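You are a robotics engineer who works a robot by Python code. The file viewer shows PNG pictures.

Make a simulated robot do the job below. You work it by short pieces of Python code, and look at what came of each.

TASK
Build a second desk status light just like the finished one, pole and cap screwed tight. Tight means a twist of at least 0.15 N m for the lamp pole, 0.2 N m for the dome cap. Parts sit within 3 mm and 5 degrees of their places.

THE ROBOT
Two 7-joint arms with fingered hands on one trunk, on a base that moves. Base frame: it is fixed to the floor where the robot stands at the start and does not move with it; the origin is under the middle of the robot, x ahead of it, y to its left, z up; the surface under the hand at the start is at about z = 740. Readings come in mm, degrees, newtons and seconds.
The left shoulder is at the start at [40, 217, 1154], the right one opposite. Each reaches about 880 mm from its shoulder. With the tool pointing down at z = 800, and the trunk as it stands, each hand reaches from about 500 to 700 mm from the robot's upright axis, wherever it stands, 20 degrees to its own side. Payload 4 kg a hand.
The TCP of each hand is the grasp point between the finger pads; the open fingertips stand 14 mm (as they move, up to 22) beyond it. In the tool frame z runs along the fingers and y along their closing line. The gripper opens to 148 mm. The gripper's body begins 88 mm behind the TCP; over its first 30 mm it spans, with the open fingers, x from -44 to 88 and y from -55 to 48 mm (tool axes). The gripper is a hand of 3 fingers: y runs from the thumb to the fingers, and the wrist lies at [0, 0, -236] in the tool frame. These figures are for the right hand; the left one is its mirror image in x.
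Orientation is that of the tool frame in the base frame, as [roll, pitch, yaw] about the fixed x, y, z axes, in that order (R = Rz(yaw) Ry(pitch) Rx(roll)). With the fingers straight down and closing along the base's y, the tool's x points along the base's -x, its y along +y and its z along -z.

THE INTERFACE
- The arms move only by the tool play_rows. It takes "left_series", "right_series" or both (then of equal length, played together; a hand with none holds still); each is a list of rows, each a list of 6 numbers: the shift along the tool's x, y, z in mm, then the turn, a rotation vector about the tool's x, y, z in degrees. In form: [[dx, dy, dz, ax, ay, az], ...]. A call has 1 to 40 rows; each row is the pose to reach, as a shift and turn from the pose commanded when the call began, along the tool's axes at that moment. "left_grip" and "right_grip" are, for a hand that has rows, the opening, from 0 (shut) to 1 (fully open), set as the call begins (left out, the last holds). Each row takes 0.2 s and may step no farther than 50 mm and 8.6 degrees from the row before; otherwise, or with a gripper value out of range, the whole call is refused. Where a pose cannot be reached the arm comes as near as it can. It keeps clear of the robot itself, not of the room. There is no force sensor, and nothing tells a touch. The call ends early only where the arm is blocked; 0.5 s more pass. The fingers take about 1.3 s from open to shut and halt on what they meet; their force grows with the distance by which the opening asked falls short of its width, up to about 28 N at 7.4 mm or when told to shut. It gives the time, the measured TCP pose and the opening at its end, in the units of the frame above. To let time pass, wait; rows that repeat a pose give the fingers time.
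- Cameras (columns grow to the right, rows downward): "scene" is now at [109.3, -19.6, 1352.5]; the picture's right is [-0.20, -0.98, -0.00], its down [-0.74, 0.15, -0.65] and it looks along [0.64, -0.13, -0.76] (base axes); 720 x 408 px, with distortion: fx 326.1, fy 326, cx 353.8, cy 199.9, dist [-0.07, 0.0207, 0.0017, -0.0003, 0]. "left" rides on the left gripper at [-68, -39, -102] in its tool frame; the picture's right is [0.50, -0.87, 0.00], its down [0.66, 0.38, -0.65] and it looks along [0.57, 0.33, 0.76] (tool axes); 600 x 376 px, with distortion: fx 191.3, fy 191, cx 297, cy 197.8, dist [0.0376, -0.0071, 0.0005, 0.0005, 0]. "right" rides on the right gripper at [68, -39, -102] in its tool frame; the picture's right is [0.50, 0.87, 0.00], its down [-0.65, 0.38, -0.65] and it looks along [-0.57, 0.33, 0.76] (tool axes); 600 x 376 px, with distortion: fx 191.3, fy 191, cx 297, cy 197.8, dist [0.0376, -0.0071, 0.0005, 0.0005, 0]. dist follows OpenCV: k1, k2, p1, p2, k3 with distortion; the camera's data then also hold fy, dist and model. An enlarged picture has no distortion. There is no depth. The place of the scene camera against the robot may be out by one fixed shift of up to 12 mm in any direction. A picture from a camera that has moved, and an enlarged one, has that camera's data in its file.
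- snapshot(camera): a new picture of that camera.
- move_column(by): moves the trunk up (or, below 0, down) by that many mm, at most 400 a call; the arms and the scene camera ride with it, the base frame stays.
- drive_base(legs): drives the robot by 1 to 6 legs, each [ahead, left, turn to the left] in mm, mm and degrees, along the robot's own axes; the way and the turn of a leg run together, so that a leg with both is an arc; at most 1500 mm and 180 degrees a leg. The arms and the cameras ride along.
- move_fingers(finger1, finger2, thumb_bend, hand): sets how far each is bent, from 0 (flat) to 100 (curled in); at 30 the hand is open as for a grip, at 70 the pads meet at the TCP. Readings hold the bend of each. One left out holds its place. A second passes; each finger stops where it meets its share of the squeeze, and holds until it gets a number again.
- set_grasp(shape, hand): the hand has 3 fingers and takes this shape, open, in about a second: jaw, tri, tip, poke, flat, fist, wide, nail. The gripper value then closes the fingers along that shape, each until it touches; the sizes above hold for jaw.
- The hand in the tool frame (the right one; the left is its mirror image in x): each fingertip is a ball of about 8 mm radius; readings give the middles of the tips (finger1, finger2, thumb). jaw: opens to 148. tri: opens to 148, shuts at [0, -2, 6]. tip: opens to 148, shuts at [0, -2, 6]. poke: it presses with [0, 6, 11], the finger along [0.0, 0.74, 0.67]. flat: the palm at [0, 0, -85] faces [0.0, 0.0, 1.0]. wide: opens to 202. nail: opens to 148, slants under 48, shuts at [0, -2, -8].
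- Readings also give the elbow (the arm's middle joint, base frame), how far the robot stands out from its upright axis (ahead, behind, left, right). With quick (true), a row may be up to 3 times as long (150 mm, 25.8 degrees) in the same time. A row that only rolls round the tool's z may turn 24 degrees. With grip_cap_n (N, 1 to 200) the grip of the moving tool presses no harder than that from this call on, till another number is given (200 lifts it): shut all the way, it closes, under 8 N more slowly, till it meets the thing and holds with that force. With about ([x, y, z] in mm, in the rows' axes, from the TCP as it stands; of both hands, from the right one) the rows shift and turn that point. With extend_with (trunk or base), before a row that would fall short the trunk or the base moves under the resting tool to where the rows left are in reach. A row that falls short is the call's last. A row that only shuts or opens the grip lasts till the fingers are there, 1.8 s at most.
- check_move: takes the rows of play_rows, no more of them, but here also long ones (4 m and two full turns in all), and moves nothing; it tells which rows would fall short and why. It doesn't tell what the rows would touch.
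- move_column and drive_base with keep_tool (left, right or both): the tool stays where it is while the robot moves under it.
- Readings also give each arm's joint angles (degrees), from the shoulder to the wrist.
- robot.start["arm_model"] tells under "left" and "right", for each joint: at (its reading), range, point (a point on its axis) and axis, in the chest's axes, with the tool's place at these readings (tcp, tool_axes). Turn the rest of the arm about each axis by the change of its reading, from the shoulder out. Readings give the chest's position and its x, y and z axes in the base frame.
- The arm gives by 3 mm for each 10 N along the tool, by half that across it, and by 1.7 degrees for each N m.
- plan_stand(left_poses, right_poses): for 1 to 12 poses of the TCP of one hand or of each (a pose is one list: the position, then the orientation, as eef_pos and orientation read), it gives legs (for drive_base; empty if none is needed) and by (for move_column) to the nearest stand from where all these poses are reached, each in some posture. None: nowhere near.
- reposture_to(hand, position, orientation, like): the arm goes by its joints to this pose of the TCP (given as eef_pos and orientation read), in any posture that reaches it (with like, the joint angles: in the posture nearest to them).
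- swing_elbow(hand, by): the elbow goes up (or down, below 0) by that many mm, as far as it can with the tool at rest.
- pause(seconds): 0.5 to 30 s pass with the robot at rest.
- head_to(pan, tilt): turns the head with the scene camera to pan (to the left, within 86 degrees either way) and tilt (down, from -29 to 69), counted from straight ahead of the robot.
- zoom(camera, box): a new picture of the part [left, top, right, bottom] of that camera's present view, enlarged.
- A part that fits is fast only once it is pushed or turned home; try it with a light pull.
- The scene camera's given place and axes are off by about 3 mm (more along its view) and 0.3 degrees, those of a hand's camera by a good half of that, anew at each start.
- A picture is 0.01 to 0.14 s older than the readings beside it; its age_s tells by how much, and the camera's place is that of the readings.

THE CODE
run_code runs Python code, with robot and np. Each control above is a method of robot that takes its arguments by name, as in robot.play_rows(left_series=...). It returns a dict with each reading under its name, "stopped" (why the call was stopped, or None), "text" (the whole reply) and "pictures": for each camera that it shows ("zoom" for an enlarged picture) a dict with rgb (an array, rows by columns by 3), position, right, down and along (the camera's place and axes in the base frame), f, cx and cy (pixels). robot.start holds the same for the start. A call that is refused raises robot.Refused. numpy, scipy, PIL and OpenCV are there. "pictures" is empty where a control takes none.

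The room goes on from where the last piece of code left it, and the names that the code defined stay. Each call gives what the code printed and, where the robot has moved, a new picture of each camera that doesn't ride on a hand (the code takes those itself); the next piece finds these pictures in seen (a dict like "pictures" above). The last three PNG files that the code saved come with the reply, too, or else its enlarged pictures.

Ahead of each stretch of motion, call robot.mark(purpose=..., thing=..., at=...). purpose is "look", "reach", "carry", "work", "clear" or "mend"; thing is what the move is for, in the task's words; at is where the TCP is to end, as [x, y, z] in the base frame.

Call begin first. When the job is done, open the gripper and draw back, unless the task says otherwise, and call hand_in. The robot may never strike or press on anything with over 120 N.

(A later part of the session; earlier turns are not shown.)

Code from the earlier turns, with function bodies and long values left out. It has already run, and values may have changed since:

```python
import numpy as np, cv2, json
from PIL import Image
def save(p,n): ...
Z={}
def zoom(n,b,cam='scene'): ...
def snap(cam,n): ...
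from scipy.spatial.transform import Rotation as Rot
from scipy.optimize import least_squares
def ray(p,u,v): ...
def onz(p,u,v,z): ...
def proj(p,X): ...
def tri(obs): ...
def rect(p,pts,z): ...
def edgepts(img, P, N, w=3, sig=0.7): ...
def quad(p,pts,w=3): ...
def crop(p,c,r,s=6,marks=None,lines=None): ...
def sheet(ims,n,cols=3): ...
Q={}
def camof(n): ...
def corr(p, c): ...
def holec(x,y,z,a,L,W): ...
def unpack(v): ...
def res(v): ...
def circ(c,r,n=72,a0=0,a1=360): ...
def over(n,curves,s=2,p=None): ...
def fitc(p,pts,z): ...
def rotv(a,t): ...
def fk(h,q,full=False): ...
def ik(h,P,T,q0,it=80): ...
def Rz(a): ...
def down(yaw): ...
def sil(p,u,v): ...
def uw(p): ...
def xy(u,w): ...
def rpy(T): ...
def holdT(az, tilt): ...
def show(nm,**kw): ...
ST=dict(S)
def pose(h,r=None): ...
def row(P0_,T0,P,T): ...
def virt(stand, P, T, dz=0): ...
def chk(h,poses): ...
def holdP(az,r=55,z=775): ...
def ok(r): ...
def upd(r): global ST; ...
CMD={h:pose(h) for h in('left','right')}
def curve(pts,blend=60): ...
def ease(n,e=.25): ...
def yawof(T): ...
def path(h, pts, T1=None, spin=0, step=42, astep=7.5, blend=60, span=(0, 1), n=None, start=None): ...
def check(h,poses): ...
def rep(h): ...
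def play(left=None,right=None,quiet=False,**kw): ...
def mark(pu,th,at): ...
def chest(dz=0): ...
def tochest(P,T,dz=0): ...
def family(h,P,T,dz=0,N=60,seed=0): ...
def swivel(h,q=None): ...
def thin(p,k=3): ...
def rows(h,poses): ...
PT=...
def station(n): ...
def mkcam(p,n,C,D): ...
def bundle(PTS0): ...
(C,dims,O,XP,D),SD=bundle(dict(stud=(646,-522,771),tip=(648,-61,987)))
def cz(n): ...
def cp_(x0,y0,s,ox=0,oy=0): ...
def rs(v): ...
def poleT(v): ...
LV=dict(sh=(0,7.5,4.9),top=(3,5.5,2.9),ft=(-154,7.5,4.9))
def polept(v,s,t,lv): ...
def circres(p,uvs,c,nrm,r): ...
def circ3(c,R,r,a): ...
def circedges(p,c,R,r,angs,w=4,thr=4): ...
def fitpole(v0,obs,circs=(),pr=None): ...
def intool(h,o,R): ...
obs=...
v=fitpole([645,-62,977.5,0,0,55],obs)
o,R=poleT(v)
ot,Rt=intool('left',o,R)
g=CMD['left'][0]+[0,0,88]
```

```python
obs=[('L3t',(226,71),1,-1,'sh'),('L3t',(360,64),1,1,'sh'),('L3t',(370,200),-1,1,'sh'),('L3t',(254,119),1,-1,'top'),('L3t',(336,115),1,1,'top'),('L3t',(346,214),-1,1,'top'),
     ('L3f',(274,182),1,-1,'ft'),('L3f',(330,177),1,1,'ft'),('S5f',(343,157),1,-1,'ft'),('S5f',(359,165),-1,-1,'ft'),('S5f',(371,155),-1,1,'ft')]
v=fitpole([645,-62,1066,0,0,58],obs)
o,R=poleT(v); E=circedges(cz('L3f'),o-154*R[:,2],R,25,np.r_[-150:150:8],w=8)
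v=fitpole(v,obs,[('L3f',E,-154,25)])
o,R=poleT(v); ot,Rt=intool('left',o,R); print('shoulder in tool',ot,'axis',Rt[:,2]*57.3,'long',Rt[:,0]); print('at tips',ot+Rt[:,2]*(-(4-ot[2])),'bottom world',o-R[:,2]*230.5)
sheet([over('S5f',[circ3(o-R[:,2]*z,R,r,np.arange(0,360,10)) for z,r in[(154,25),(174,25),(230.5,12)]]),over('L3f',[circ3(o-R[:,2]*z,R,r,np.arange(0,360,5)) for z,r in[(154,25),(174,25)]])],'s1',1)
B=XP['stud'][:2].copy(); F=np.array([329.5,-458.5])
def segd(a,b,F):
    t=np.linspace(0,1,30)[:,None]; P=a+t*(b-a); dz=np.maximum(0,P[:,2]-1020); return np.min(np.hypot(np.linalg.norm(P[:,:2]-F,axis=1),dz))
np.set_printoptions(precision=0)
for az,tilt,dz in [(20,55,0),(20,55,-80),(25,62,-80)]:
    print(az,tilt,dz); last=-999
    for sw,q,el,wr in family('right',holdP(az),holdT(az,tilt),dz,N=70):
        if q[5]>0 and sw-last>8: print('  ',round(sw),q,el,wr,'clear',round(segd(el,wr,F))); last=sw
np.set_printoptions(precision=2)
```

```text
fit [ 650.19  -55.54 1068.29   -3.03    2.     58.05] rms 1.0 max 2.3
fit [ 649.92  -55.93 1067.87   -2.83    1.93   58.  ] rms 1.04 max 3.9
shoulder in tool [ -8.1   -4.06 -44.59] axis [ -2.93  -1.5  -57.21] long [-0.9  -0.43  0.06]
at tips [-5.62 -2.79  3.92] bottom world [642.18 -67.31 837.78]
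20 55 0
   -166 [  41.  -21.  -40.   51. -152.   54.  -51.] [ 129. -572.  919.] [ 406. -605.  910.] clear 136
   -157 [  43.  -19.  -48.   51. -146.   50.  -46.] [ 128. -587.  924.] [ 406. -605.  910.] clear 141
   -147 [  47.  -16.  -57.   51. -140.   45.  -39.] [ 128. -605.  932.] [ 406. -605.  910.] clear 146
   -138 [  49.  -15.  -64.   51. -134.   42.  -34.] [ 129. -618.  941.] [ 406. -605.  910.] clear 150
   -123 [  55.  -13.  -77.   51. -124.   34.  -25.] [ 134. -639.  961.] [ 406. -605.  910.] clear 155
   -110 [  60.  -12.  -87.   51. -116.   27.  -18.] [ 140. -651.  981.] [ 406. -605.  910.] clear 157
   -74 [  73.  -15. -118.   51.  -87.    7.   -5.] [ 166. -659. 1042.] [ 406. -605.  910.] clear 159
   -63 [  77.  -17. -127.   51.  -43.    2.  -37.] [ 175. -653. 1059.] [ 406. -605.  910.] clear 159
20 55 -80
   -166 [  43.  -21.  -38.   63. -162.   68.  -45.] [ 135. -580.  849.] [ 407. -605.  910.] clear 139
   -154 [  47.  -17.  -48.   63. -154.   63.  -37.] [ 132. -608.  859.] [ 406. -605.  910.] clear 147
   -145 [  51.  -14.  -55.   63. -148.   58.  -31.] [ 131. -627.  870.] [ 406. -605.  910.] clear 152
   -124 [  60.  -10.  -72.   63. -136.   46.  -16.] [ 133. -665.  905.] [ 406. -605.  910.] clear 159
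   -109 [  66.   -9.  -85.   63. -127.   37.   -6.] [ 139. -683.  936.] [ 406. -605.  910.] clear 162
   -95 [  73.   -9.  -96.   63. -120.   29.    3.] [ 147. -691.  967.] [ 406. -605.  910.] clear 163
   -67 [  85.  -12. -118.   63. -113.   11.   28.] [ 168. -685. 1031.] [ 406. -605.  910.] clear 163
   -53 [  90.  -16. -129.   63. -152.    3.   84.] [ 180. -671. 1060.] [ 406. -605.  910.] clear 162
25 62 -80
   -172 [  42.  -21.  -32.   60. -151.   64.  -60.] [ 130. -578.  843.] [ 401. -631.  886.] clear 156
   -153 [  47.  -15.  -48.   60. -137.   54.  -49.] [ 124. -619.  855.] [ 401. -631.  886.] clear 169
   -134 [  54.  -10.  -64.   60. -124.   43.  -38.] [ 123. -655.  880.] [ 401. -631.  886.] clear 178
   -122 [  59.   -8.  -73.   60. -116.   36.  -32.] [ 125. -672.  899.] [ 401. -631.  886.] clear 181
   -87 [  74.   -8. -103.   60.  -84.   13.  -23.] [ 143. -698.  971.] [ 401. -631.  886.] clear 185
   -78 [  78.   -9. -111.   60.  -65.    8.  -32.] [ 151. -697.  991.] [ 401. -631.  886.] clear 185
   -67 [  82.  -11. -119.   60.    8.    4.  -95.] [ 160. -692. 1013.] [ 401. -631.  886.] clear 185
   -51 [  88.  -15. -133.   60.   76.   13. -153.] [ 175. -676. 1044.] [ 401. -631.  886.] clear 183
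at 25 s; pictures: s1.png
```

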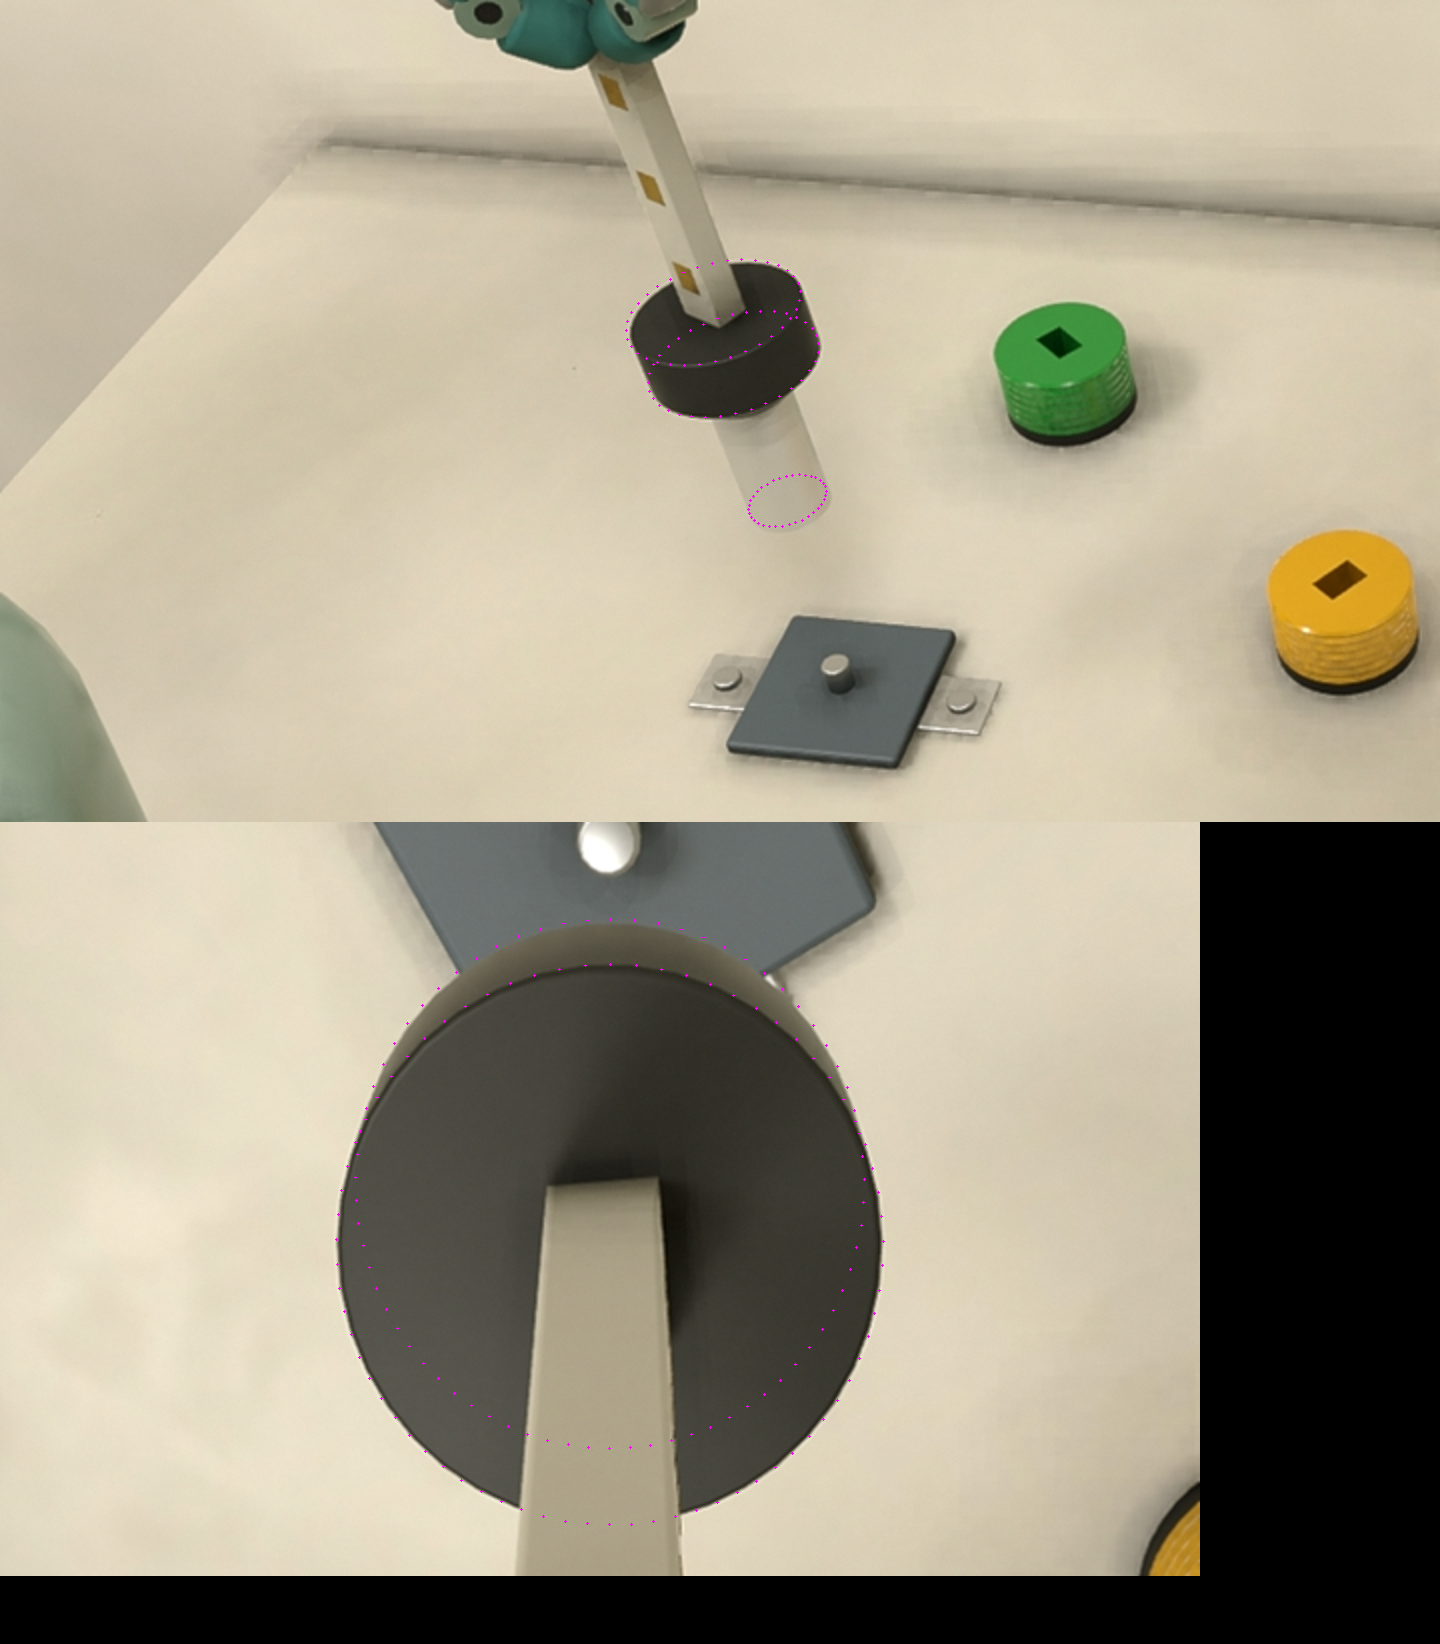

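```python
INH=(ot,Rt)
AZ,TL=22,63
hh=np.array([np.cos(np.radians(AZ)),np.sin(np.radians(AZ)),0]); TH=holdT(AZ,TL)
# flat fingertips assumed near (+-36,20,15); contact line 50 mm before the axis, base top z 753
contact=np.r_[B,753]-50*hh
HP=contact+[0,0,8]-TH@np.array([0,20,15]); print('hold TCP',HP)
pre=HP-25*hh+[0,0,35]
fam=[f for f in family('right',pre,TH,0,N=60) if f[1][5]>0]
for f in fam[::4]: print(round(f[0]),f[1].round(),f[2].round(),f[3].round())
q1=min(fam,key=lambda f:abs(f[0]+125))[1]; q0=np.array(ST['right_joint angles']); c,A=chest()
jp=[]
for s in np.linspace(0,1,11):
    P,T,pts,_=fk('right',q0+s*(q1-q0),True); jp.append((c+A@P,A@T)); print((c+A@P).round(),uw(c+A@P).round(),(A@T)[:,2],'elbow',(c+A@pts[3]).round())
print(check('right',jp[1:]))
```

```text
hold TCP [ 589.21 -540.24  785.63]
-178 [  34.  -20.  -30.   66. -154.   63.  -62.] [ 103. -560.  889.] [ 371. -628.  928.]
-131 [  50.   -5.  -68.   66. -128.   36.  -29.] [  94. -665.  935.] [ 371. -628.  928.]
-83 [  72.   -5. -108.   66. -133.    6.   32.] [ 128. -711. 1038.] [ 371. -628.  928.]
-74 [  76.   -6. -116.   66.  160.    4.  107.] [ 138. -708. 1060.] [ 371. -628.  928.]
179 [  33.  -21.  -27.   66. -156.   65.  -64.] [ 105. -552.  889.] [ 371. -628.  928.]
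[-106. -826. 1085.] [-300. -833.] [-0. -0. -1.] elbow [-370. -744. 1276.]
[-104. -868. 1036.] [-293. -874.] [ 0.2   0.02 -0.98] elbow [-393. -744. 1207.]
[ -87. -901.  975.] [-272. -905.] [ 0.38  0.03 -0.93] elbow [-395. -747. 1134.]
[ -47. -920.  908.] [-230. -919.] [ 0.51  0.05 -0.86] elbow [-375. -750. 1063.]
[  17. -922.  844.] [-166. -913.] [ 0.61  0.07 -0.79] elbow [-334. -754. 1000.]
[ 104. -905.  791.] [ -81. -885.] [ 0.68  0.1  -0.72] elbow [-276. -756.  950.]
[ 206. -867.  758.] [  15. -835.] [ 0.73  0.14 -0.66] elbow [-205. -756.  916.]
[ 313. -810.  746.] [ 114. -766.] [ 0.77  0.19 -0.61] elbow [-127. -749.  900.]
[ 414. -735.  756.] [ 205. -679.] [ 0.79  0.24 -0.56] elbow [ -47. -735.  902.]
[ 500. -647.  783.] [ 280. -581.] [ 0.81  0.28 -0.51] elbow [  29. -712.  919.]
[ 566. -550.  821.] [ 334. -477.] [ 0.83  0.33 -0.45] elbow [  97. -678.  949.]
every row is in reach
at 25 s; pictures: scene
```

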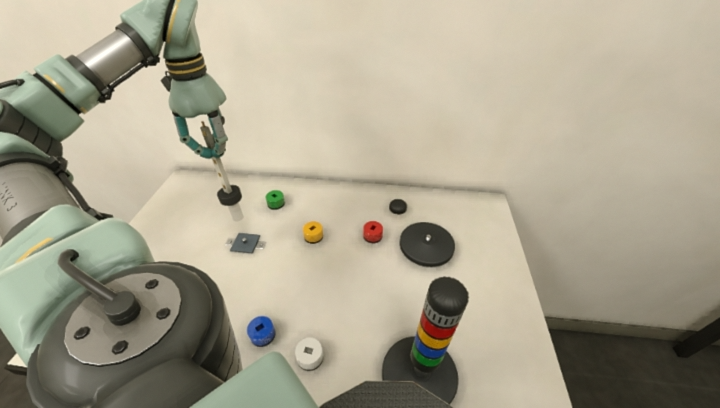

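```python
mark('reach','lamp base (to steady it)',pre)
r=upd(robot.move_fingers(finger1=0,finger2=0,thumb_bend=85,hand='right')); print(ST['right_fingertips'],ST['right_bend'],ST['right_shape'])
snap('right','R1')
```

```text
[[96.1, 55.1, -11.2], [-95.8, 54.8, -12.6], [-0.5, 16.1, -12.9]] [4.0, 4.0, 86.0] fingers
at 27 s; pictures: scene, R1.png
```

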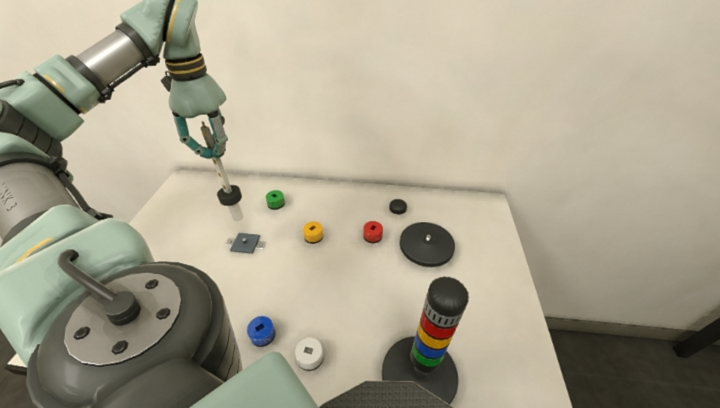

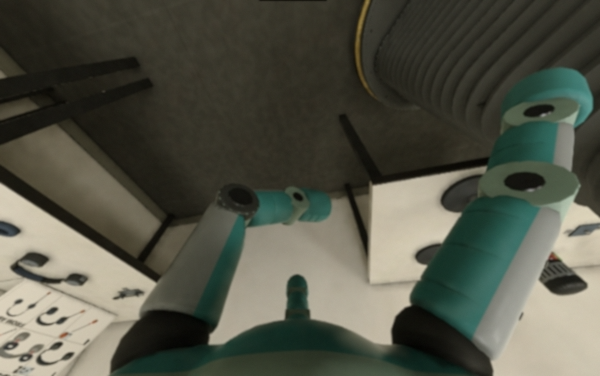

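```python
r=upd(robot.set_grasp(shape='flat',hand='right')); print(ST['right_fingertips'],ST['right_bend'],ST['right_shape'])
snap('right','R1')
```

```text
[[16.0, 13.7, 15.5], [-17.7, 10.3, 15.1], [0.0, 33.0, -9.8]] [59.0, 59.0, 83.0] flat
at 28 s; pictures: scene, R1.png
```

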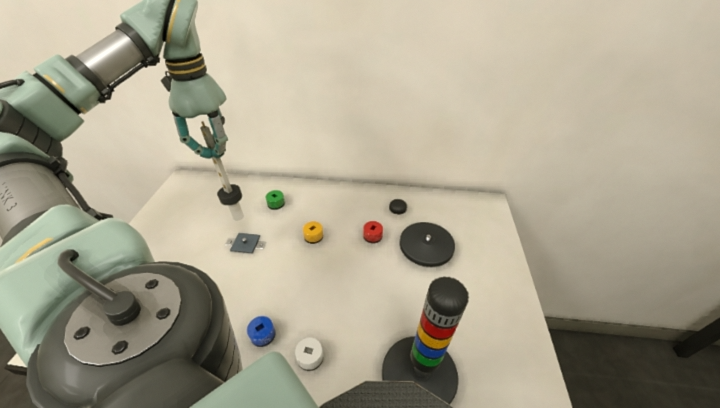

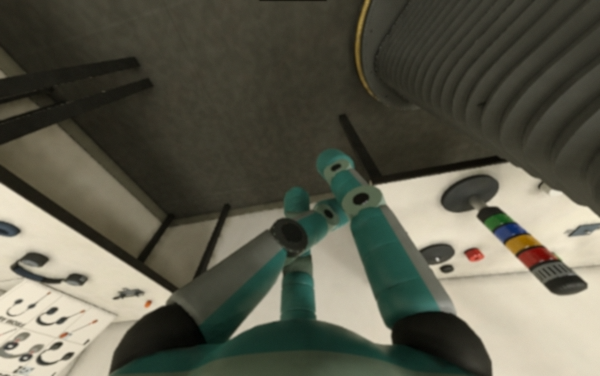

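```python
def handfor(o,Rp,inh): T=Rp@inh[1].T; return np.array(o)-T@inh[0],T
AZ,TL=22,58
hh=np.array([np.cos(np.radians(AZ)),np.sin(np.radians(AZ)),0]); TH=holdT(AZ,TL)
contact=np.r_[B,753.5]-50*hh
HP=contact+[0,0,7]-TH@np.array([0,12,15]); pre=HP-12*hh+[0,0,25]; print(HP,pre)
PSI=58+130
PL_,TL_=handfor([*B,792+231],Rz(PSI),INH); print(PL_,rpy(TL_))
pL=path('left',[(665,-290,1030),(PL_[0],PL_[1]+15,1020),PL_],TL_,spin=130,blend=[200,45],span=(0,.95))
pR=path('right',[(60,-900,930),(370,-760,870),pre],TH,spin=161.8,blend=[200,200],span=(0,.85))
n=max(len(pL),len(pR)); print(len(pL),len(pR))
pL=path('left',[(665,-290,1030),(PL_[0],PL_[1]+15,1020),PL_],TL_,spin=130,blend=[200,45],span=(0,.95),n=n)
pR=path('right',[(60,-900,930),(370,-760,870),pre],TH,spin=161.8,blend=[200,200],span=(0,.85),n=n)
print(robot.check_move(left_series=rows('left',pL),right_series=rows('right',pR))['text'])
for p,T in pR[::3]: print(p.round(),(p-236*T[:,2]).round(),'wrist-F',np.linalg.norm((p-236*T[:,2])[:2]-F).round())
```

```text
[ 587.28 -541.02  778.63] [ 576.16 -545.51  803.63]
[ 645.98 -519.1   977.97] [np.float64(-178.49880467754352), np.float64(2.926184839563178), np.float64(33.59589528366393)]
23 33
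right hand would fall short: row 15, 16, 17, 18, 19, 20, 21, 22, 23, 24, 25, 26, 27, 28, 29, 30, 31, 32, 33 (row 15: joint 1, 2 at its end (1 is at the shoulder); short by 23.0 mm and 5.0 degrees; another posture of the arm reaches the last pose; with extend_with the robot looks for a place from which the rows are in reach)
left fingertips at the last pose, as now bent (base frame): [[641.0, -528.0, 974.0], [651.0, -519.0, 975.0], [639.0, -510.0, 974.0]]
right fingertips at the last pose, as now bent (base frame): [[588.0, -558.0, 785.0], [577.0, -525.0, 788.0], [553.0, -554.0, 783.0]]
[-101. -832. 1077.] [-100. -831. 1313.] wrist-F 569.0
[ -71. -845. 1049.] [ -61. -833. 1285.] wrist-F 541.0
[ -12. -862. 1002.] [   4. -824. 1234.] wrist-F 489.0
[  69. -867.  952.] [  69. -796. 1177.] wrist-F 426.0
[ 155. -852.  916.] [ 119. -758. 1129.] wrist-F 366.0
[ 241. -818.  895.] [ 155. -722. 1093.] wrist-F 316.0
[ 322. -772.  877.] [ 186. -702. 1057.] wrist-F 283.0
[ 398. -718.  858.] [ 223. -699. 1016.] wrist-F 263.0
[ 468. -657.  838.] [ 280. -708.  972.] wrist-F 254.0
[ 528. -596.  819.] [ 342. -671.  944.] wrist-F 213.0
[ 565. -558.  807.] [ 379. -633.  932.] wrist-F 181.0
at 28 s; pictures: scene
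```

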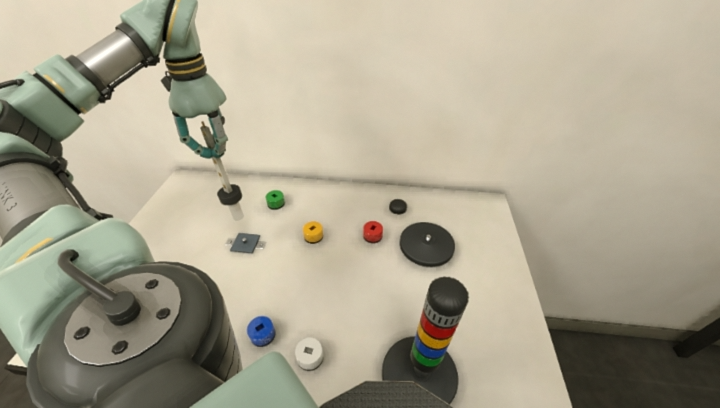

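```python
from scipy.interpolate import CubicSpline
from scipy.spatial.transform import RotationSpline
fam=[f for f in family('right',pre,TH,0,N=60) if f[1][5]>0]
q1=min(fam,key=lambda f:abs(f[0]+130))[1]; print(q1)
ss=np.linspace(0,1,11); jp=[]
for s in ss:
    P,T=fk('right',q0+s*(q1-q0)); jp.append([c+A@P,A@T])
d0=CMD['right'][0]-jp[0][0]; d1=pre-jp[-1][0]
for s,j in zip(ss,jp): j[0]=j[0]+d0*(1-s)+d1*s
jp[0][1]=CMD['right'][1]; jp[-1][1]=TH
for j,z in zip(jp[4:10],[858,835,828,825,822,815]): j[0][2]=z
cs=CubicSpline(ss,[j[0] for j in jp]); rsp=RotationSpline(ss,Rot.from_matrix([j[1] for j in jp]))
for n in range(24,41):
    pR=[(cs(s),rsp(s).as_matrix()) for s in ease(n,.18)]; q=[CMD['right']]+pR
    if all(np.linalg.norm(b[0]-a[0])<=48 and np.degrees(Rot.from_matrix(a[1].T@b[1]).magnitude())<=8.2 for a,b in zip(q,q[1:])): break
pL=path('left',[(665,-290,1030),(PL_[0],PL_[1]+15,1020),PL_],TL_,spin=130,blend=[200,45],span=(0,.95),n=n)
t=robot.check_move(left_series=rows('left',pL),right_series=rows('right',pR))['text']; print(n,t)
for p,T in pR[::3]: print(p.round(),uw(p).round(),(p-236*T[:,2]).round(),'wrist-F',np.linalg.norm((p-236*T[:,2])[:2]-F).round())
```

```text
[  49.42  -10.27  -62.95   59.24 -132.98   43.76  -34.57]
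37 every row is in reach
left fingertips at the last pose, as now bent (base frame): [[641.0, -528.0, 974.0], [651.0, -519.0, 975.0], [639.0, -510.0, 974.0]]
right fingertips at the last pose, as now bent (base frame): [[588.0, -558.0, 785.0], [577.0, -525.0, 788.0], [553.0, -554.0, 783.0]]
[-106. -834. 1078.] [-299. -840.] [-110. -834. 1314.] wrist-F 578.0
[-107. -856. 1056.] [-297. -863.] [-135. -859. 1291.] wrist-F 613.0
[-102. -891. 1010.] [-288. -897.] [-170. -897. 1236.] wrist-F 665.0
[ -82. -919.  947.] [-265. -922.] [-183. -927. 1160.] wrist-F 695.0
[ -41. -933.  887.] [-222. -931.] [-168. -945. 1085.] wrist-F 696.0
[  23. -930.  851.] [-159. -921.] [-124. -949. 1035.] wrist-F 668.0
[ 107. -910.  833.] [ -79. -890.] [ -53. -937. 1005.] wrist-F 613.0
[ 204. -871.  828.] [  14. -839.] [  36. -909.  988.] wrist-F 538.0
[ 307. -814.  825.] [ 109. -771.] [ 133. -863.  976.] wrist-F 450.0
[ 406. -743.  822.] [ 198. -688.] [ 228. -801.  966.] wrist-F 357.0
[ 493. -658.  816.] [ 275. -593.] [ 312. -725.  952.] wrist-F 267.0
[ 553. -582.  808.] [ 325. -510.] [ 369. -654.  936.] wrist-F 199.0
[ 576. -546.  804.] [ 343. -471.] [ 391. -620.  929.] wrist-F 173.0
at 28 s; pictures: scene
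```

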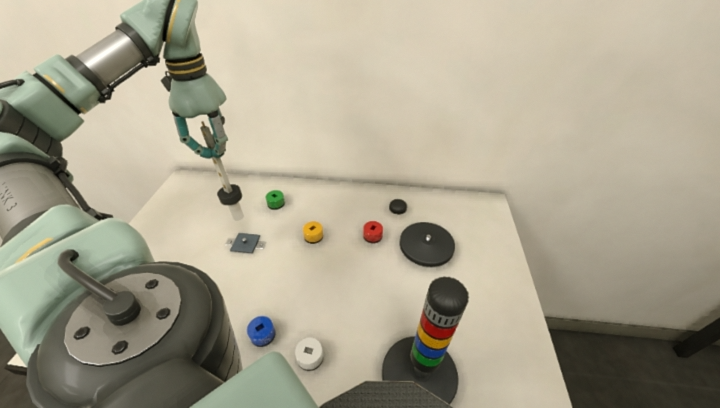

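```python
mark('carry','lamp pole',PL_)
play(left=pL,right=pR)
snap('right','R2'); zoom('L4t',[246,205,346,268],'left'); zoom('L4f',[246,88,346,151],'left'); zoom('S6b',[370,185,490,270])
sheet([Image.fromarray(Z[n]['rgb']) for n in['L4t','L4f','R2']],'s1',2); save(Z['S6b'],'s2.png')
```

```text
["left joints allow a turn about the tool's z of: [330.0, -30.0]", "right joints allow a turn about the tool's z of: [90.0, -250.0]"]
left [ 644.  -520.4  980. ] [-178.8, 3.3, 33.3] err(base) [-1.98 -1.3   2.03] rot [-0.29 -0.37  0.3 ] w 9.8 
  q [87.2, 46.0, -71.5, 72.1, -142.5, 132.8, 149.9] elbow [555.9, -262.1, 1147.2] tips [[-7.5, 4.9, 4.6], [5.5, 2.5, 3.7], [0.1, -12.8, 3.4]] chest z 1151.6 t 36.7
right [ 574.3 -544.4  805.5] [-122.2, 0.0, -67.8] err(base) [-1.86  1.11  1.87] rot [-0.2  -0.17 -0.11] w 0.0 
  q [53.7, -8.0, -72.0, 62.1, -130.1, 39.3, -24.7] elbow [114.6, -666.4, 949.0] tips [[12.1, 12.4, 14.9], [-16.1, 8.4, 15.0], [0.3, 33.8, -10.9]] chest z 1151.6 t 36.7
at 37 s; pictures: scene, S6b.png, s1.png, s2.png
```

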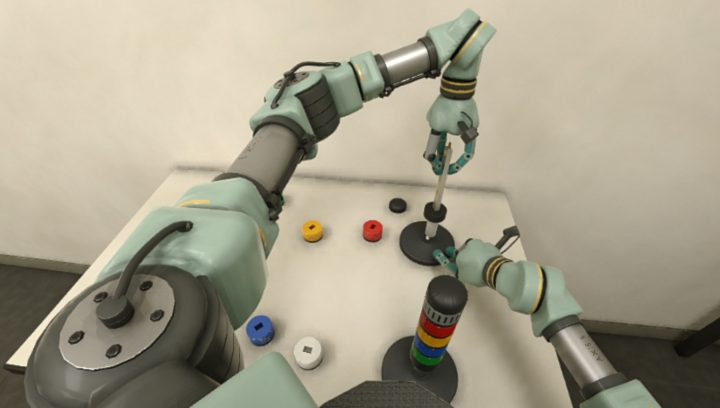

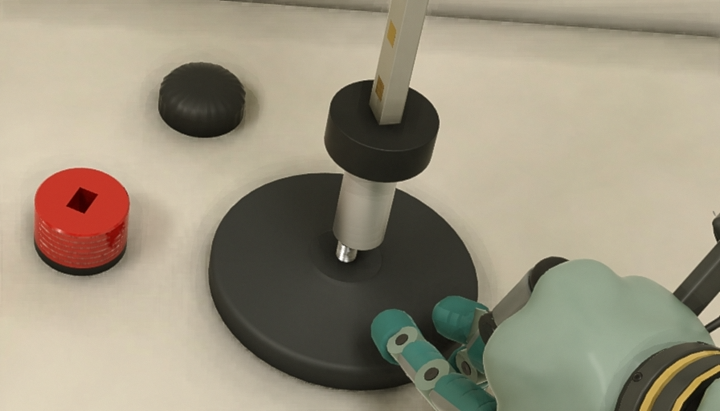

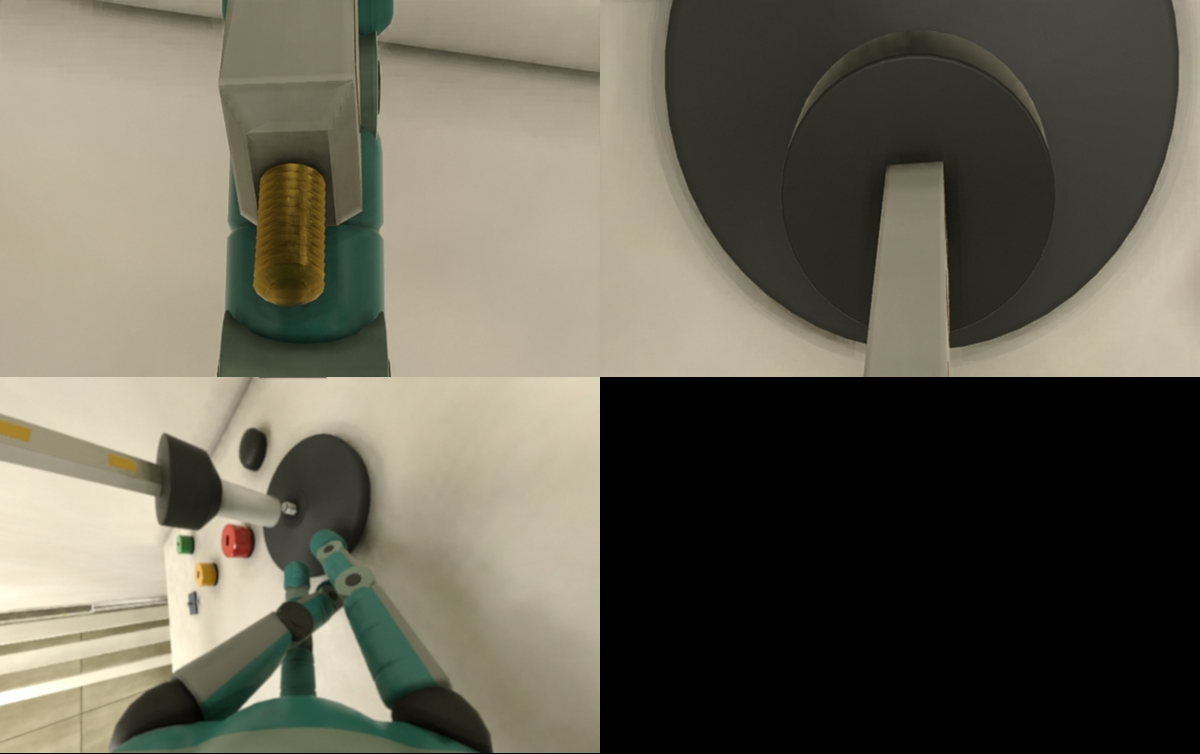

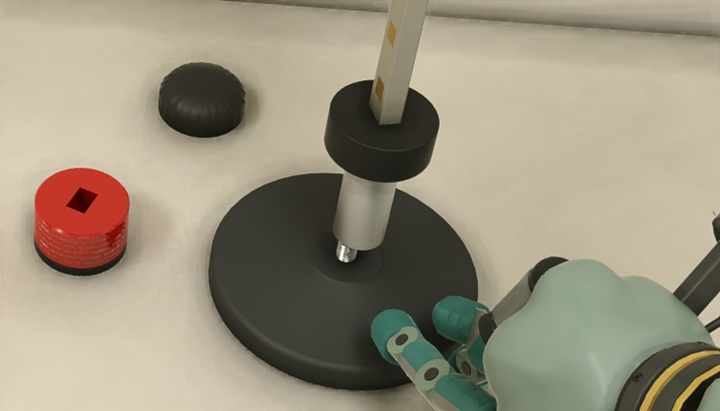

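```python
zoom('R2s',[225,98,325,161],'right'); zoom('R2c',[130,45,290,160],'right'); zoom('R2b',[215,40,385,215],'right'); zoom('S6s',[385,195,505,263]); zoom('L4b',[200,30,400,160],'left')
sheet([Image.fromarray(Z[n]['rgb']) for n in['R2s','R2c','R2b','L4b']],'s1',2)
sheet([crop(Z['R2s'],(345,200),90,4),crop(Z['S6s'],(270,230),90,4)],'s2',2)
```

```text
at 37 s; pictures: L4b.png, s1.png, s2.png
```

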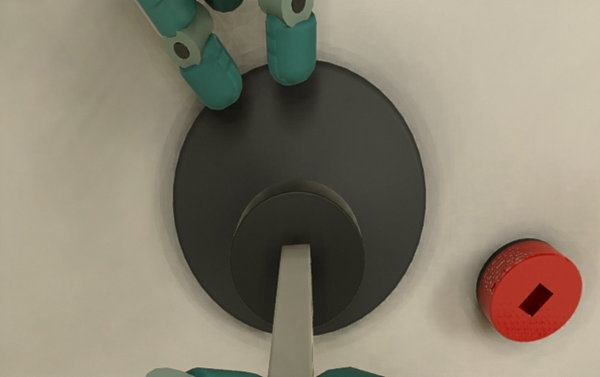

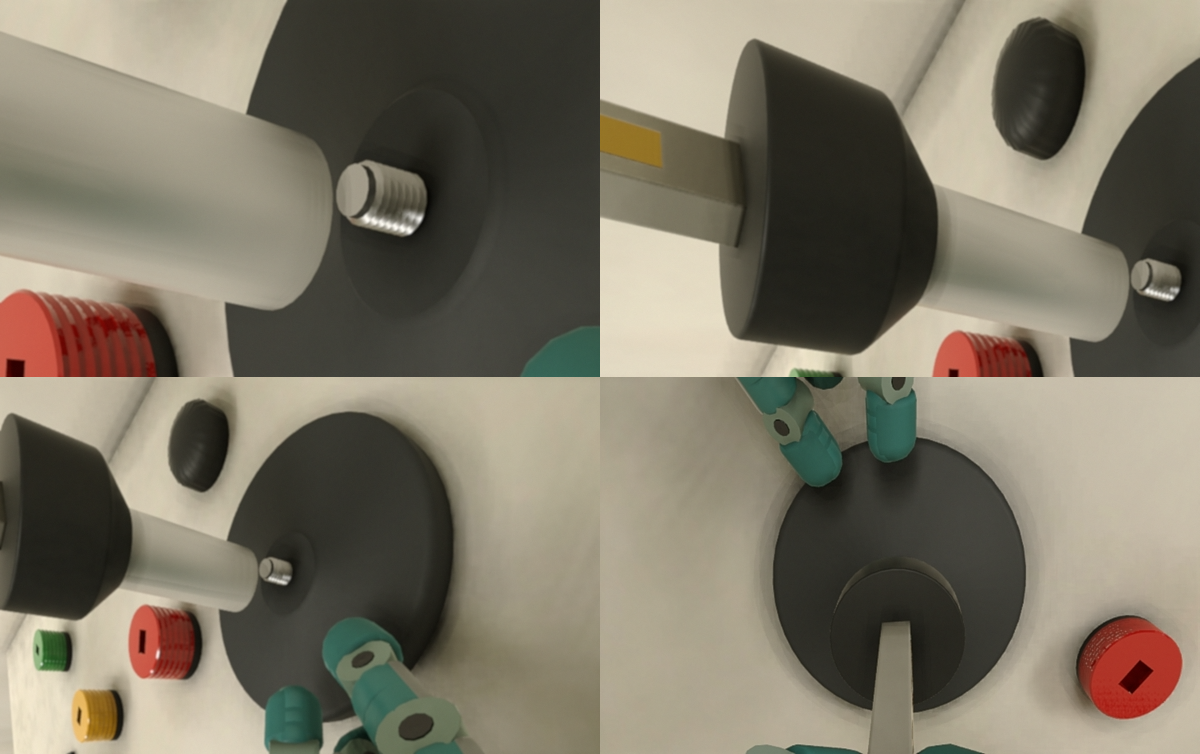

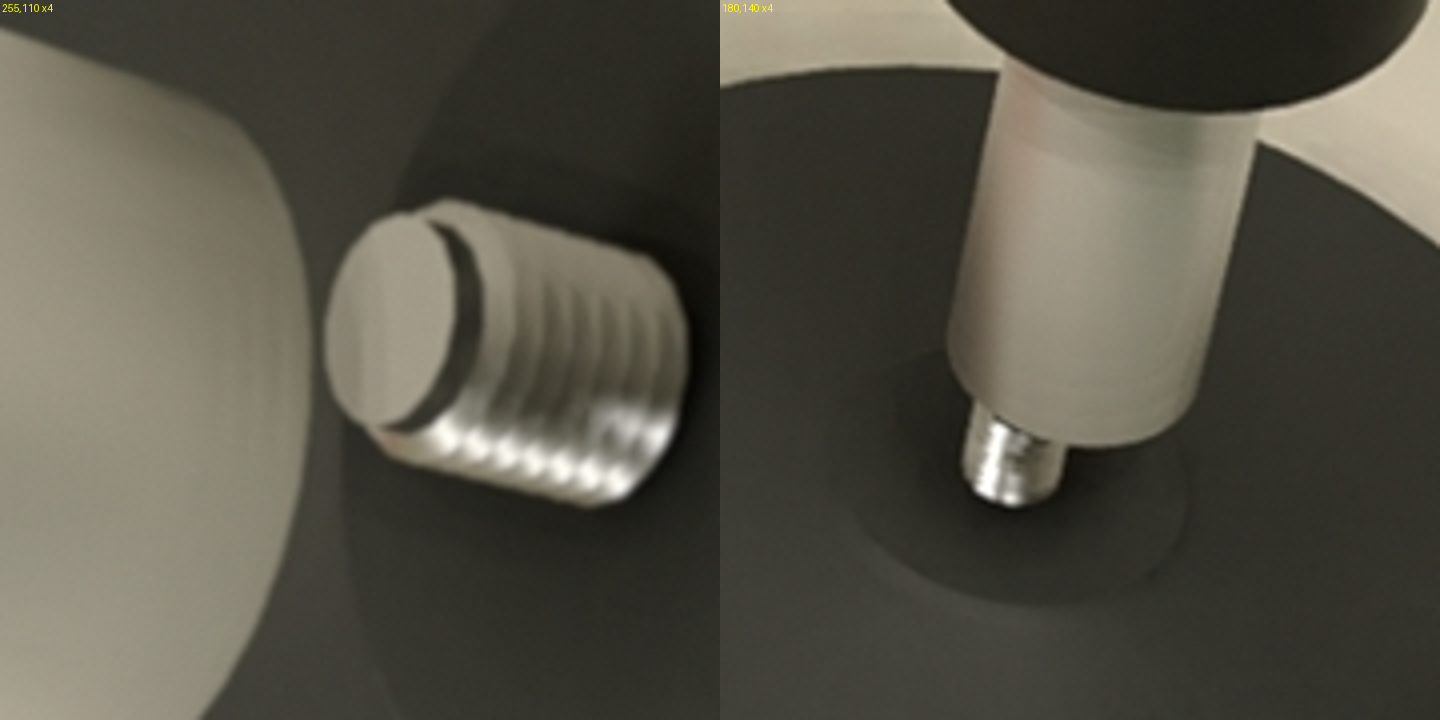

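```python
Q['red','L4b']=quad(Z['L4b'],[(540,283),(553,294),(532,317),(519,306)])
Q['red','S6b']=quad(Z['S6b'],[(80,187),(98,193),(84,213),(66,207)])
a=cp_(255,110,4); PT['stud','R2s']=a(390,320)
(C,dims,O,XP,D),SD=bundle(XP)
print(C,dims,O,XP,sep='\n');print({k:v for k,v in D.items()})
def cylres(p,E,c,ax,r):
    out=[]
    for uv in E:
        d=ray(p,*uv); n=np.cross(d,ax); n/=np.linalg.norm(n); out.append((abs((p['position']-c)@n)-r)*p['f']/np.linalg.norm(p['position']-c))
    return np.array(out)
def lineedges(p,a,b,n=10,w=4):
    a,b=np.array(a,float),np.array(b,float); d=(b-a)/np.linalg.norm(b-a); return edgepts(p['rgb'],a+np.linspace(0,1,n)[:,None]*(b-a),[np.array([-d[1],d[0]])]*n,w)[0]
def ptedges(p,pts,w=3):
    P=np.array(pts,float); T=np.gradient(P,axis=0); N=np.c_[-T[:,1],T[:,0]]; N/=np.linalg.norm(N,axis=1)[:,None]; return edgepts(p['rgb'],P,N,w)[0]
b=cp_(180,140,4,720,0)
sides={'R2s':np.r_[lineedges(Z['R2s'],(255,117),(305,135),6),lineedges(Z['R2s'],(232,303),(268,309),6)],
       'S6s':np.r_[lineedges(Z['S6s'],b(998,85),b(952,320),8),lineedges(Z['S6s'],b(1253,160),b(1204,370),8)]}
ends={'R2s':ptedges(Z['R2s'],[a(265,160),a(290,215),a(305,280),a(311,360),a(305,450),a(285,540),a(250,630),a(215,690)]),
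      'S6s':ptedges(Z['S6s'],[b(1075,446),b(1100,447),b(1130,443),b(1160,432),b(1185,411)])}
obs=[('L4t',(219,85),1,-1,'sh'),('L4t',(356,81),1,1,'sh'),('L4t',(362,211),-1,1,'sh'),('L4t',(245,134),1,-1,'top'),('L4t',(329,131),1,1,'top'),('L4t',(336,226),-1,1,'top'),
     ('L4f',(286,165),1,-1,'ft'),('L4f',(343,162),1,1,'ft')]
def rs(v):
    o,R=poleT(v); r=[proj(cz(im),polept(v,s,t,lv))[0]-uv for im,uv,s,t,lv in obs]; r=[x/6 for x in r]; c=o-v[6]*R[:,2]
    for im in sides: r+=[cylres(cz(im),sides[im],c,R[:,2],v[7]),circres(cz(im),ends[im],c,R[:,2],v[7])]
    r.append([(v[6]-231)/2]); return np.concatenate(r)
s=least_squares(rs,[*B,1023,0,0,188,231,12],loss='soft_l1'); v=s.x; print(v,np.abs(s.fun).max(),s.fun[:16]*6)
o,R=poleT(v); foot=o-v[6]*R[:,2]; print('foot',foot,'stud',XP['stud'],'diff',foot-XP['stud'])
# left camera alone: collar against base rim
Eb=circedges(cz('L4b'),np.r_[XP['stud'][:2],750],np.eye(3),70,np.r_[-150:-40:6,30:170:6],w=5)
print('base rim by L',least_squares(lambda u:circres(cz('L4b'),Eb,np.r_[u[:2],750],np.array([0,0,1.]),u[2]),[*B,70],loss='soft_l1').x)
v2=fitpole(v[:6],obs); o2,R2=poleT(v2); print('foot by L',o2-231*R2[:,2])
```

```text
cost 53.79605668257328 368
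{'S': array([ 2.56,  0.47, -0.4 ,  0.2 , -0.1 ,  0.24]), 'L': array([ 0.89,  0.31, -1.79,  0.03, -0.05,  0.15]), 'R': array([ 0.24, -1.24,  1.12, -0.23,  0.06,  0.11]), 'Ss': array([ 3.18, -2.31,  4.83]), 'G': array([-1.03,  0.28,  0.04])}
[771.62 771.33  15.86  10.84]
{'blue': array([ 407.49, -155.53,  128.88]), 'green': array([ 795.06, -112.92,   44.93]), 'grey': array([449.01, 134.65,  80.65]), 'red': array([ 672.39, -385.01,  150.48]), 'white': array([ 364.09, -254.89,   76.26]), 'yellow': array([ 671.04, -232.88,  136.19])}
{'stud': array([ 640.77, -518.98,  775.18]), 'tip': array([645.98, -61.61, 989.55])}
{'L0': array([-0.2 ,  0.21,  0.13,  0.05,  0.05, -0.01]), 'L1': array([ 0.12,  0.02, -0.05,  0.01, -0.03, -0.01]), 'L4': array([-0.23,  0.02, -0.02,  0.  ,  0.04,  0.01]), 'R0': array([ 0.14, -0.04, -0.01,  0.01, -0.02, -0.01]), 'R2': array([ 0.07, -0.13, -0.06, -0.01, -0.  , -0.01]), 'S0': array([-0.14, -0.2 , -0.05, -0.05,  0.02, -0.04]), 'S1': array([ 0.11,  0.06,  0.06, -0.  , -0.05,  0.  ]), 'S3': array([ 0.12,  0.04, -0.02,  0.  , -0.  ,  0.03]), 'S6': array([-0.  ,  0.02,  0.01,  0.  , -0.01,  0.01])}
[ 638.22 -521.07 1024.3     0.38    1.8   187.02  232.44   12.5 ] 3.3082627113775565 [ 2.37  1.07 -3.11  0.38 -1.35 -0.67  3.47 -0.41 -1.7  -0.03 -0.84 -0.63 -0.15 -0.17 -2.06 -0.82]
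foot [ 630.94 -519.53  791.98] stud [ 640.77 -518.98  775.18] diff [-9.83 -0.54 16.8 ]
base rim by L [ 641.57 -518.63   68.58]
fit [ 637.24 -521.09 1025.27    0.46    1.5   187.08] rms 1.12 max 2.8
foot by L [ 631.21 -519.24  794.35]
at 37 s; pictures: none, as the robot has not moved
```

```python
def moved(h,o,R,o1,R1):
    # commanded pose that takes a held thing from (o,R) to (o1,R1)
    dR=R1@R.T; p,T=CMD[h]; pm,_=pose(h); return np.array(o1)+dR@(pm-o)+(p-pm),dR@T
B=XP['stud'][:2].copy(); ZS=XP['stud'][2]
Pn,Tn=moved('left',foot,R,[*B,ZS+4],Rz(v[5]))
TH2=TH@Rz(-8); tips=np.array(ST['right_fingertips']); mid=tips[:2].mean(0)
print((TH2@tips.T).T)
HP=np.r_[B,754.5+8]-51*hh-TH2@mid+[0,0,-5]-(pose('right')[0]-CMD['right'][0]); print(HP,Pn,rpy(Tn))
pR=path('right',[HP+[0,0,14],HP],TH2,blend=10,span=(0,.6),n=8); pL=path('left',[Pn+[0,0,6],Pn],Tn,blend=6,span=(0,.7),n=8)
mark('carry','lamp pole',Pn)
play(left=pL,right=pR)
snap('right','R3'); zoom('L5t',[246,205,346,268],'left'); zoom('L5f',[246,88,346,151],'left'); zoom('L5b',[200,30,400,160],'left'); zoom('S7s',[385,200,505,275])
sheet([Image.fromarray(Z[n]['rgb']) for n in['L5t','L5f','R3','L5b']],'s1',2)
```

```text
[[ 11.65 -10.08 -16.88]
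 [  1.07  16.37 -16.9 ]
 [-23.12 -14.74 -22.57]]
[ 588.98 -542.35  772.52] [ 649.91 -517.3   965.49] [np.float64(-179.81032966836787), np.float64(1.6415413502436347), np.float64(33.5496023441614)]
["left joints allow a turn about the tool's z of: [340.0, -30.0]", "right joints allow a turn about the tool's z of: [80.0, -140.0]"]
left [ 649.3 -518.4  965.7] [-179.9, 1.6, 33.3] err(base) [-0.61 -1.1   0.21] rot [-0.08  0.04  0.25] w 9.7 
  q [85.1, 46.7, -70.5, 74.2, -143.6, 130.5, 151.9] elbow [555.7, -258.2, 1140.1] tips [[-7.5, 4.9, 4.6], [5.5, 2.5, 3.7], [0.1, -12.8, 3.4]] chest z 1151.6 t 38.9
right [ 588.  -541.9  779.9] [-121.6, -7.1, -63.9] err(base) [-0.98  0.45  7.38] rot [ 0.63  0.3  -0.19] w 142.3 
  q [53.2, -11.6, -73.5, 52.3, -120.6, 32.8, -40.8] elbow [125.0, -644.3, 946.7] tips [[13.0, 6.0, 13.4], [-13.2, 2.3, 13.6], [0.3, 33.8, -10.9]] chest z 1151.6 t 38.9
at 39 s; pictures: scene, L5b.png, S7s.png, s1.png
```

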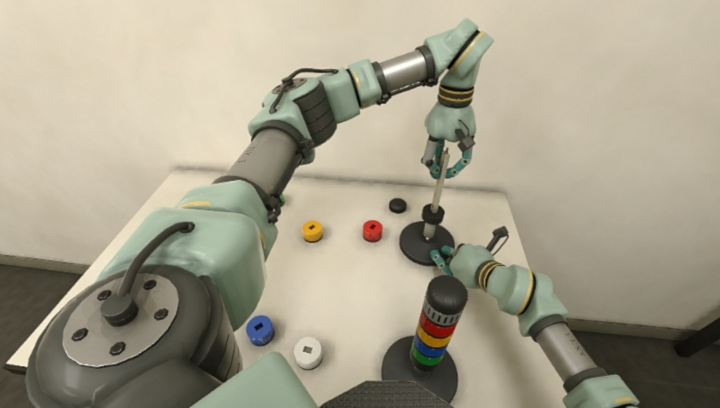

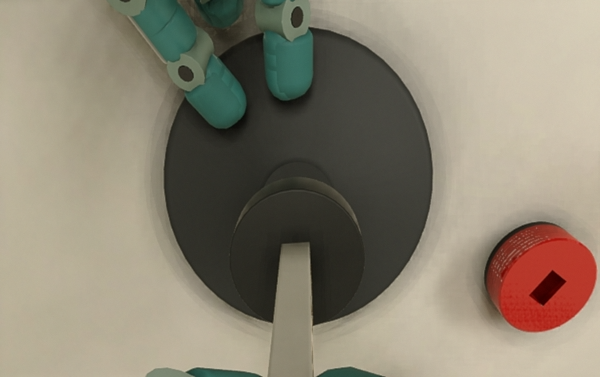

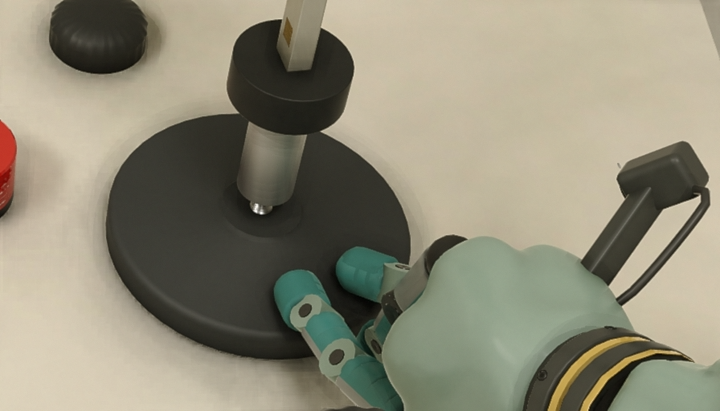

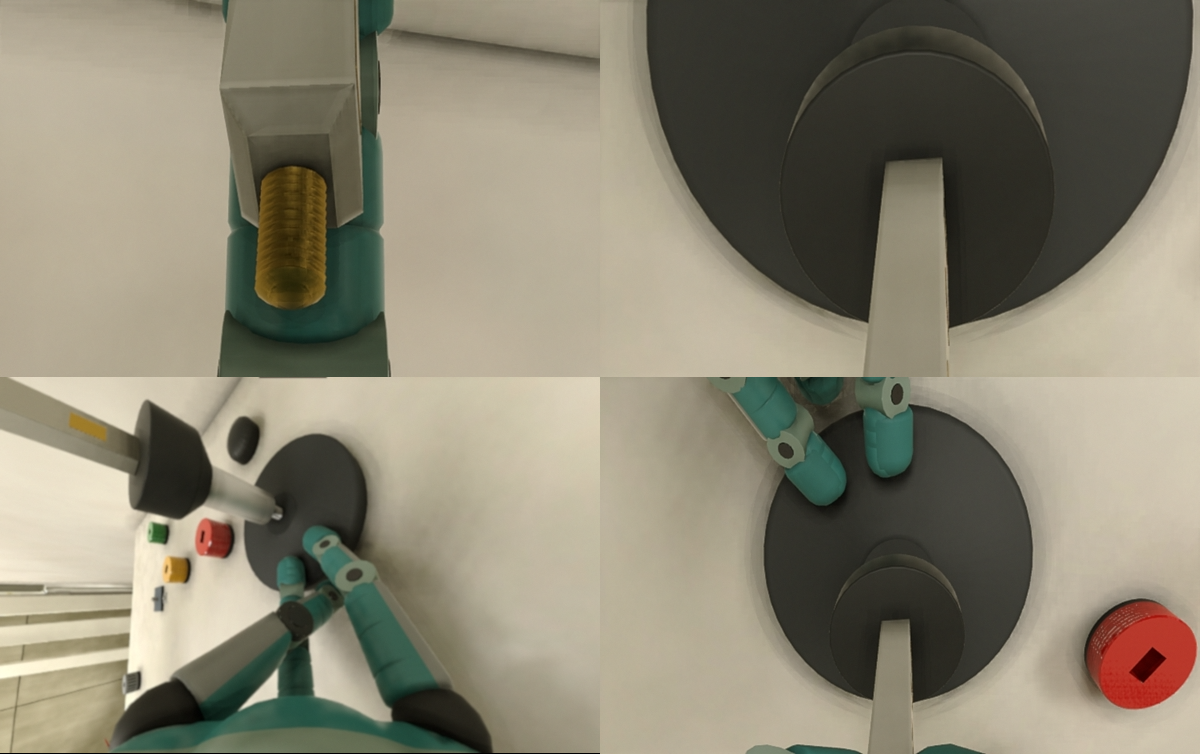

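```python
zoom('R3s',[215,95,315,158],'right'); zoom('S7t',[385,195,505,263])
sheet([crop(Z['R3s'],(340,230),90,4),crop(Z['S7t'],(265,225),90,4)],'s2',2)
```

```text
at 39 s; pictures: R3s.png, S7t.png, s2.png
```

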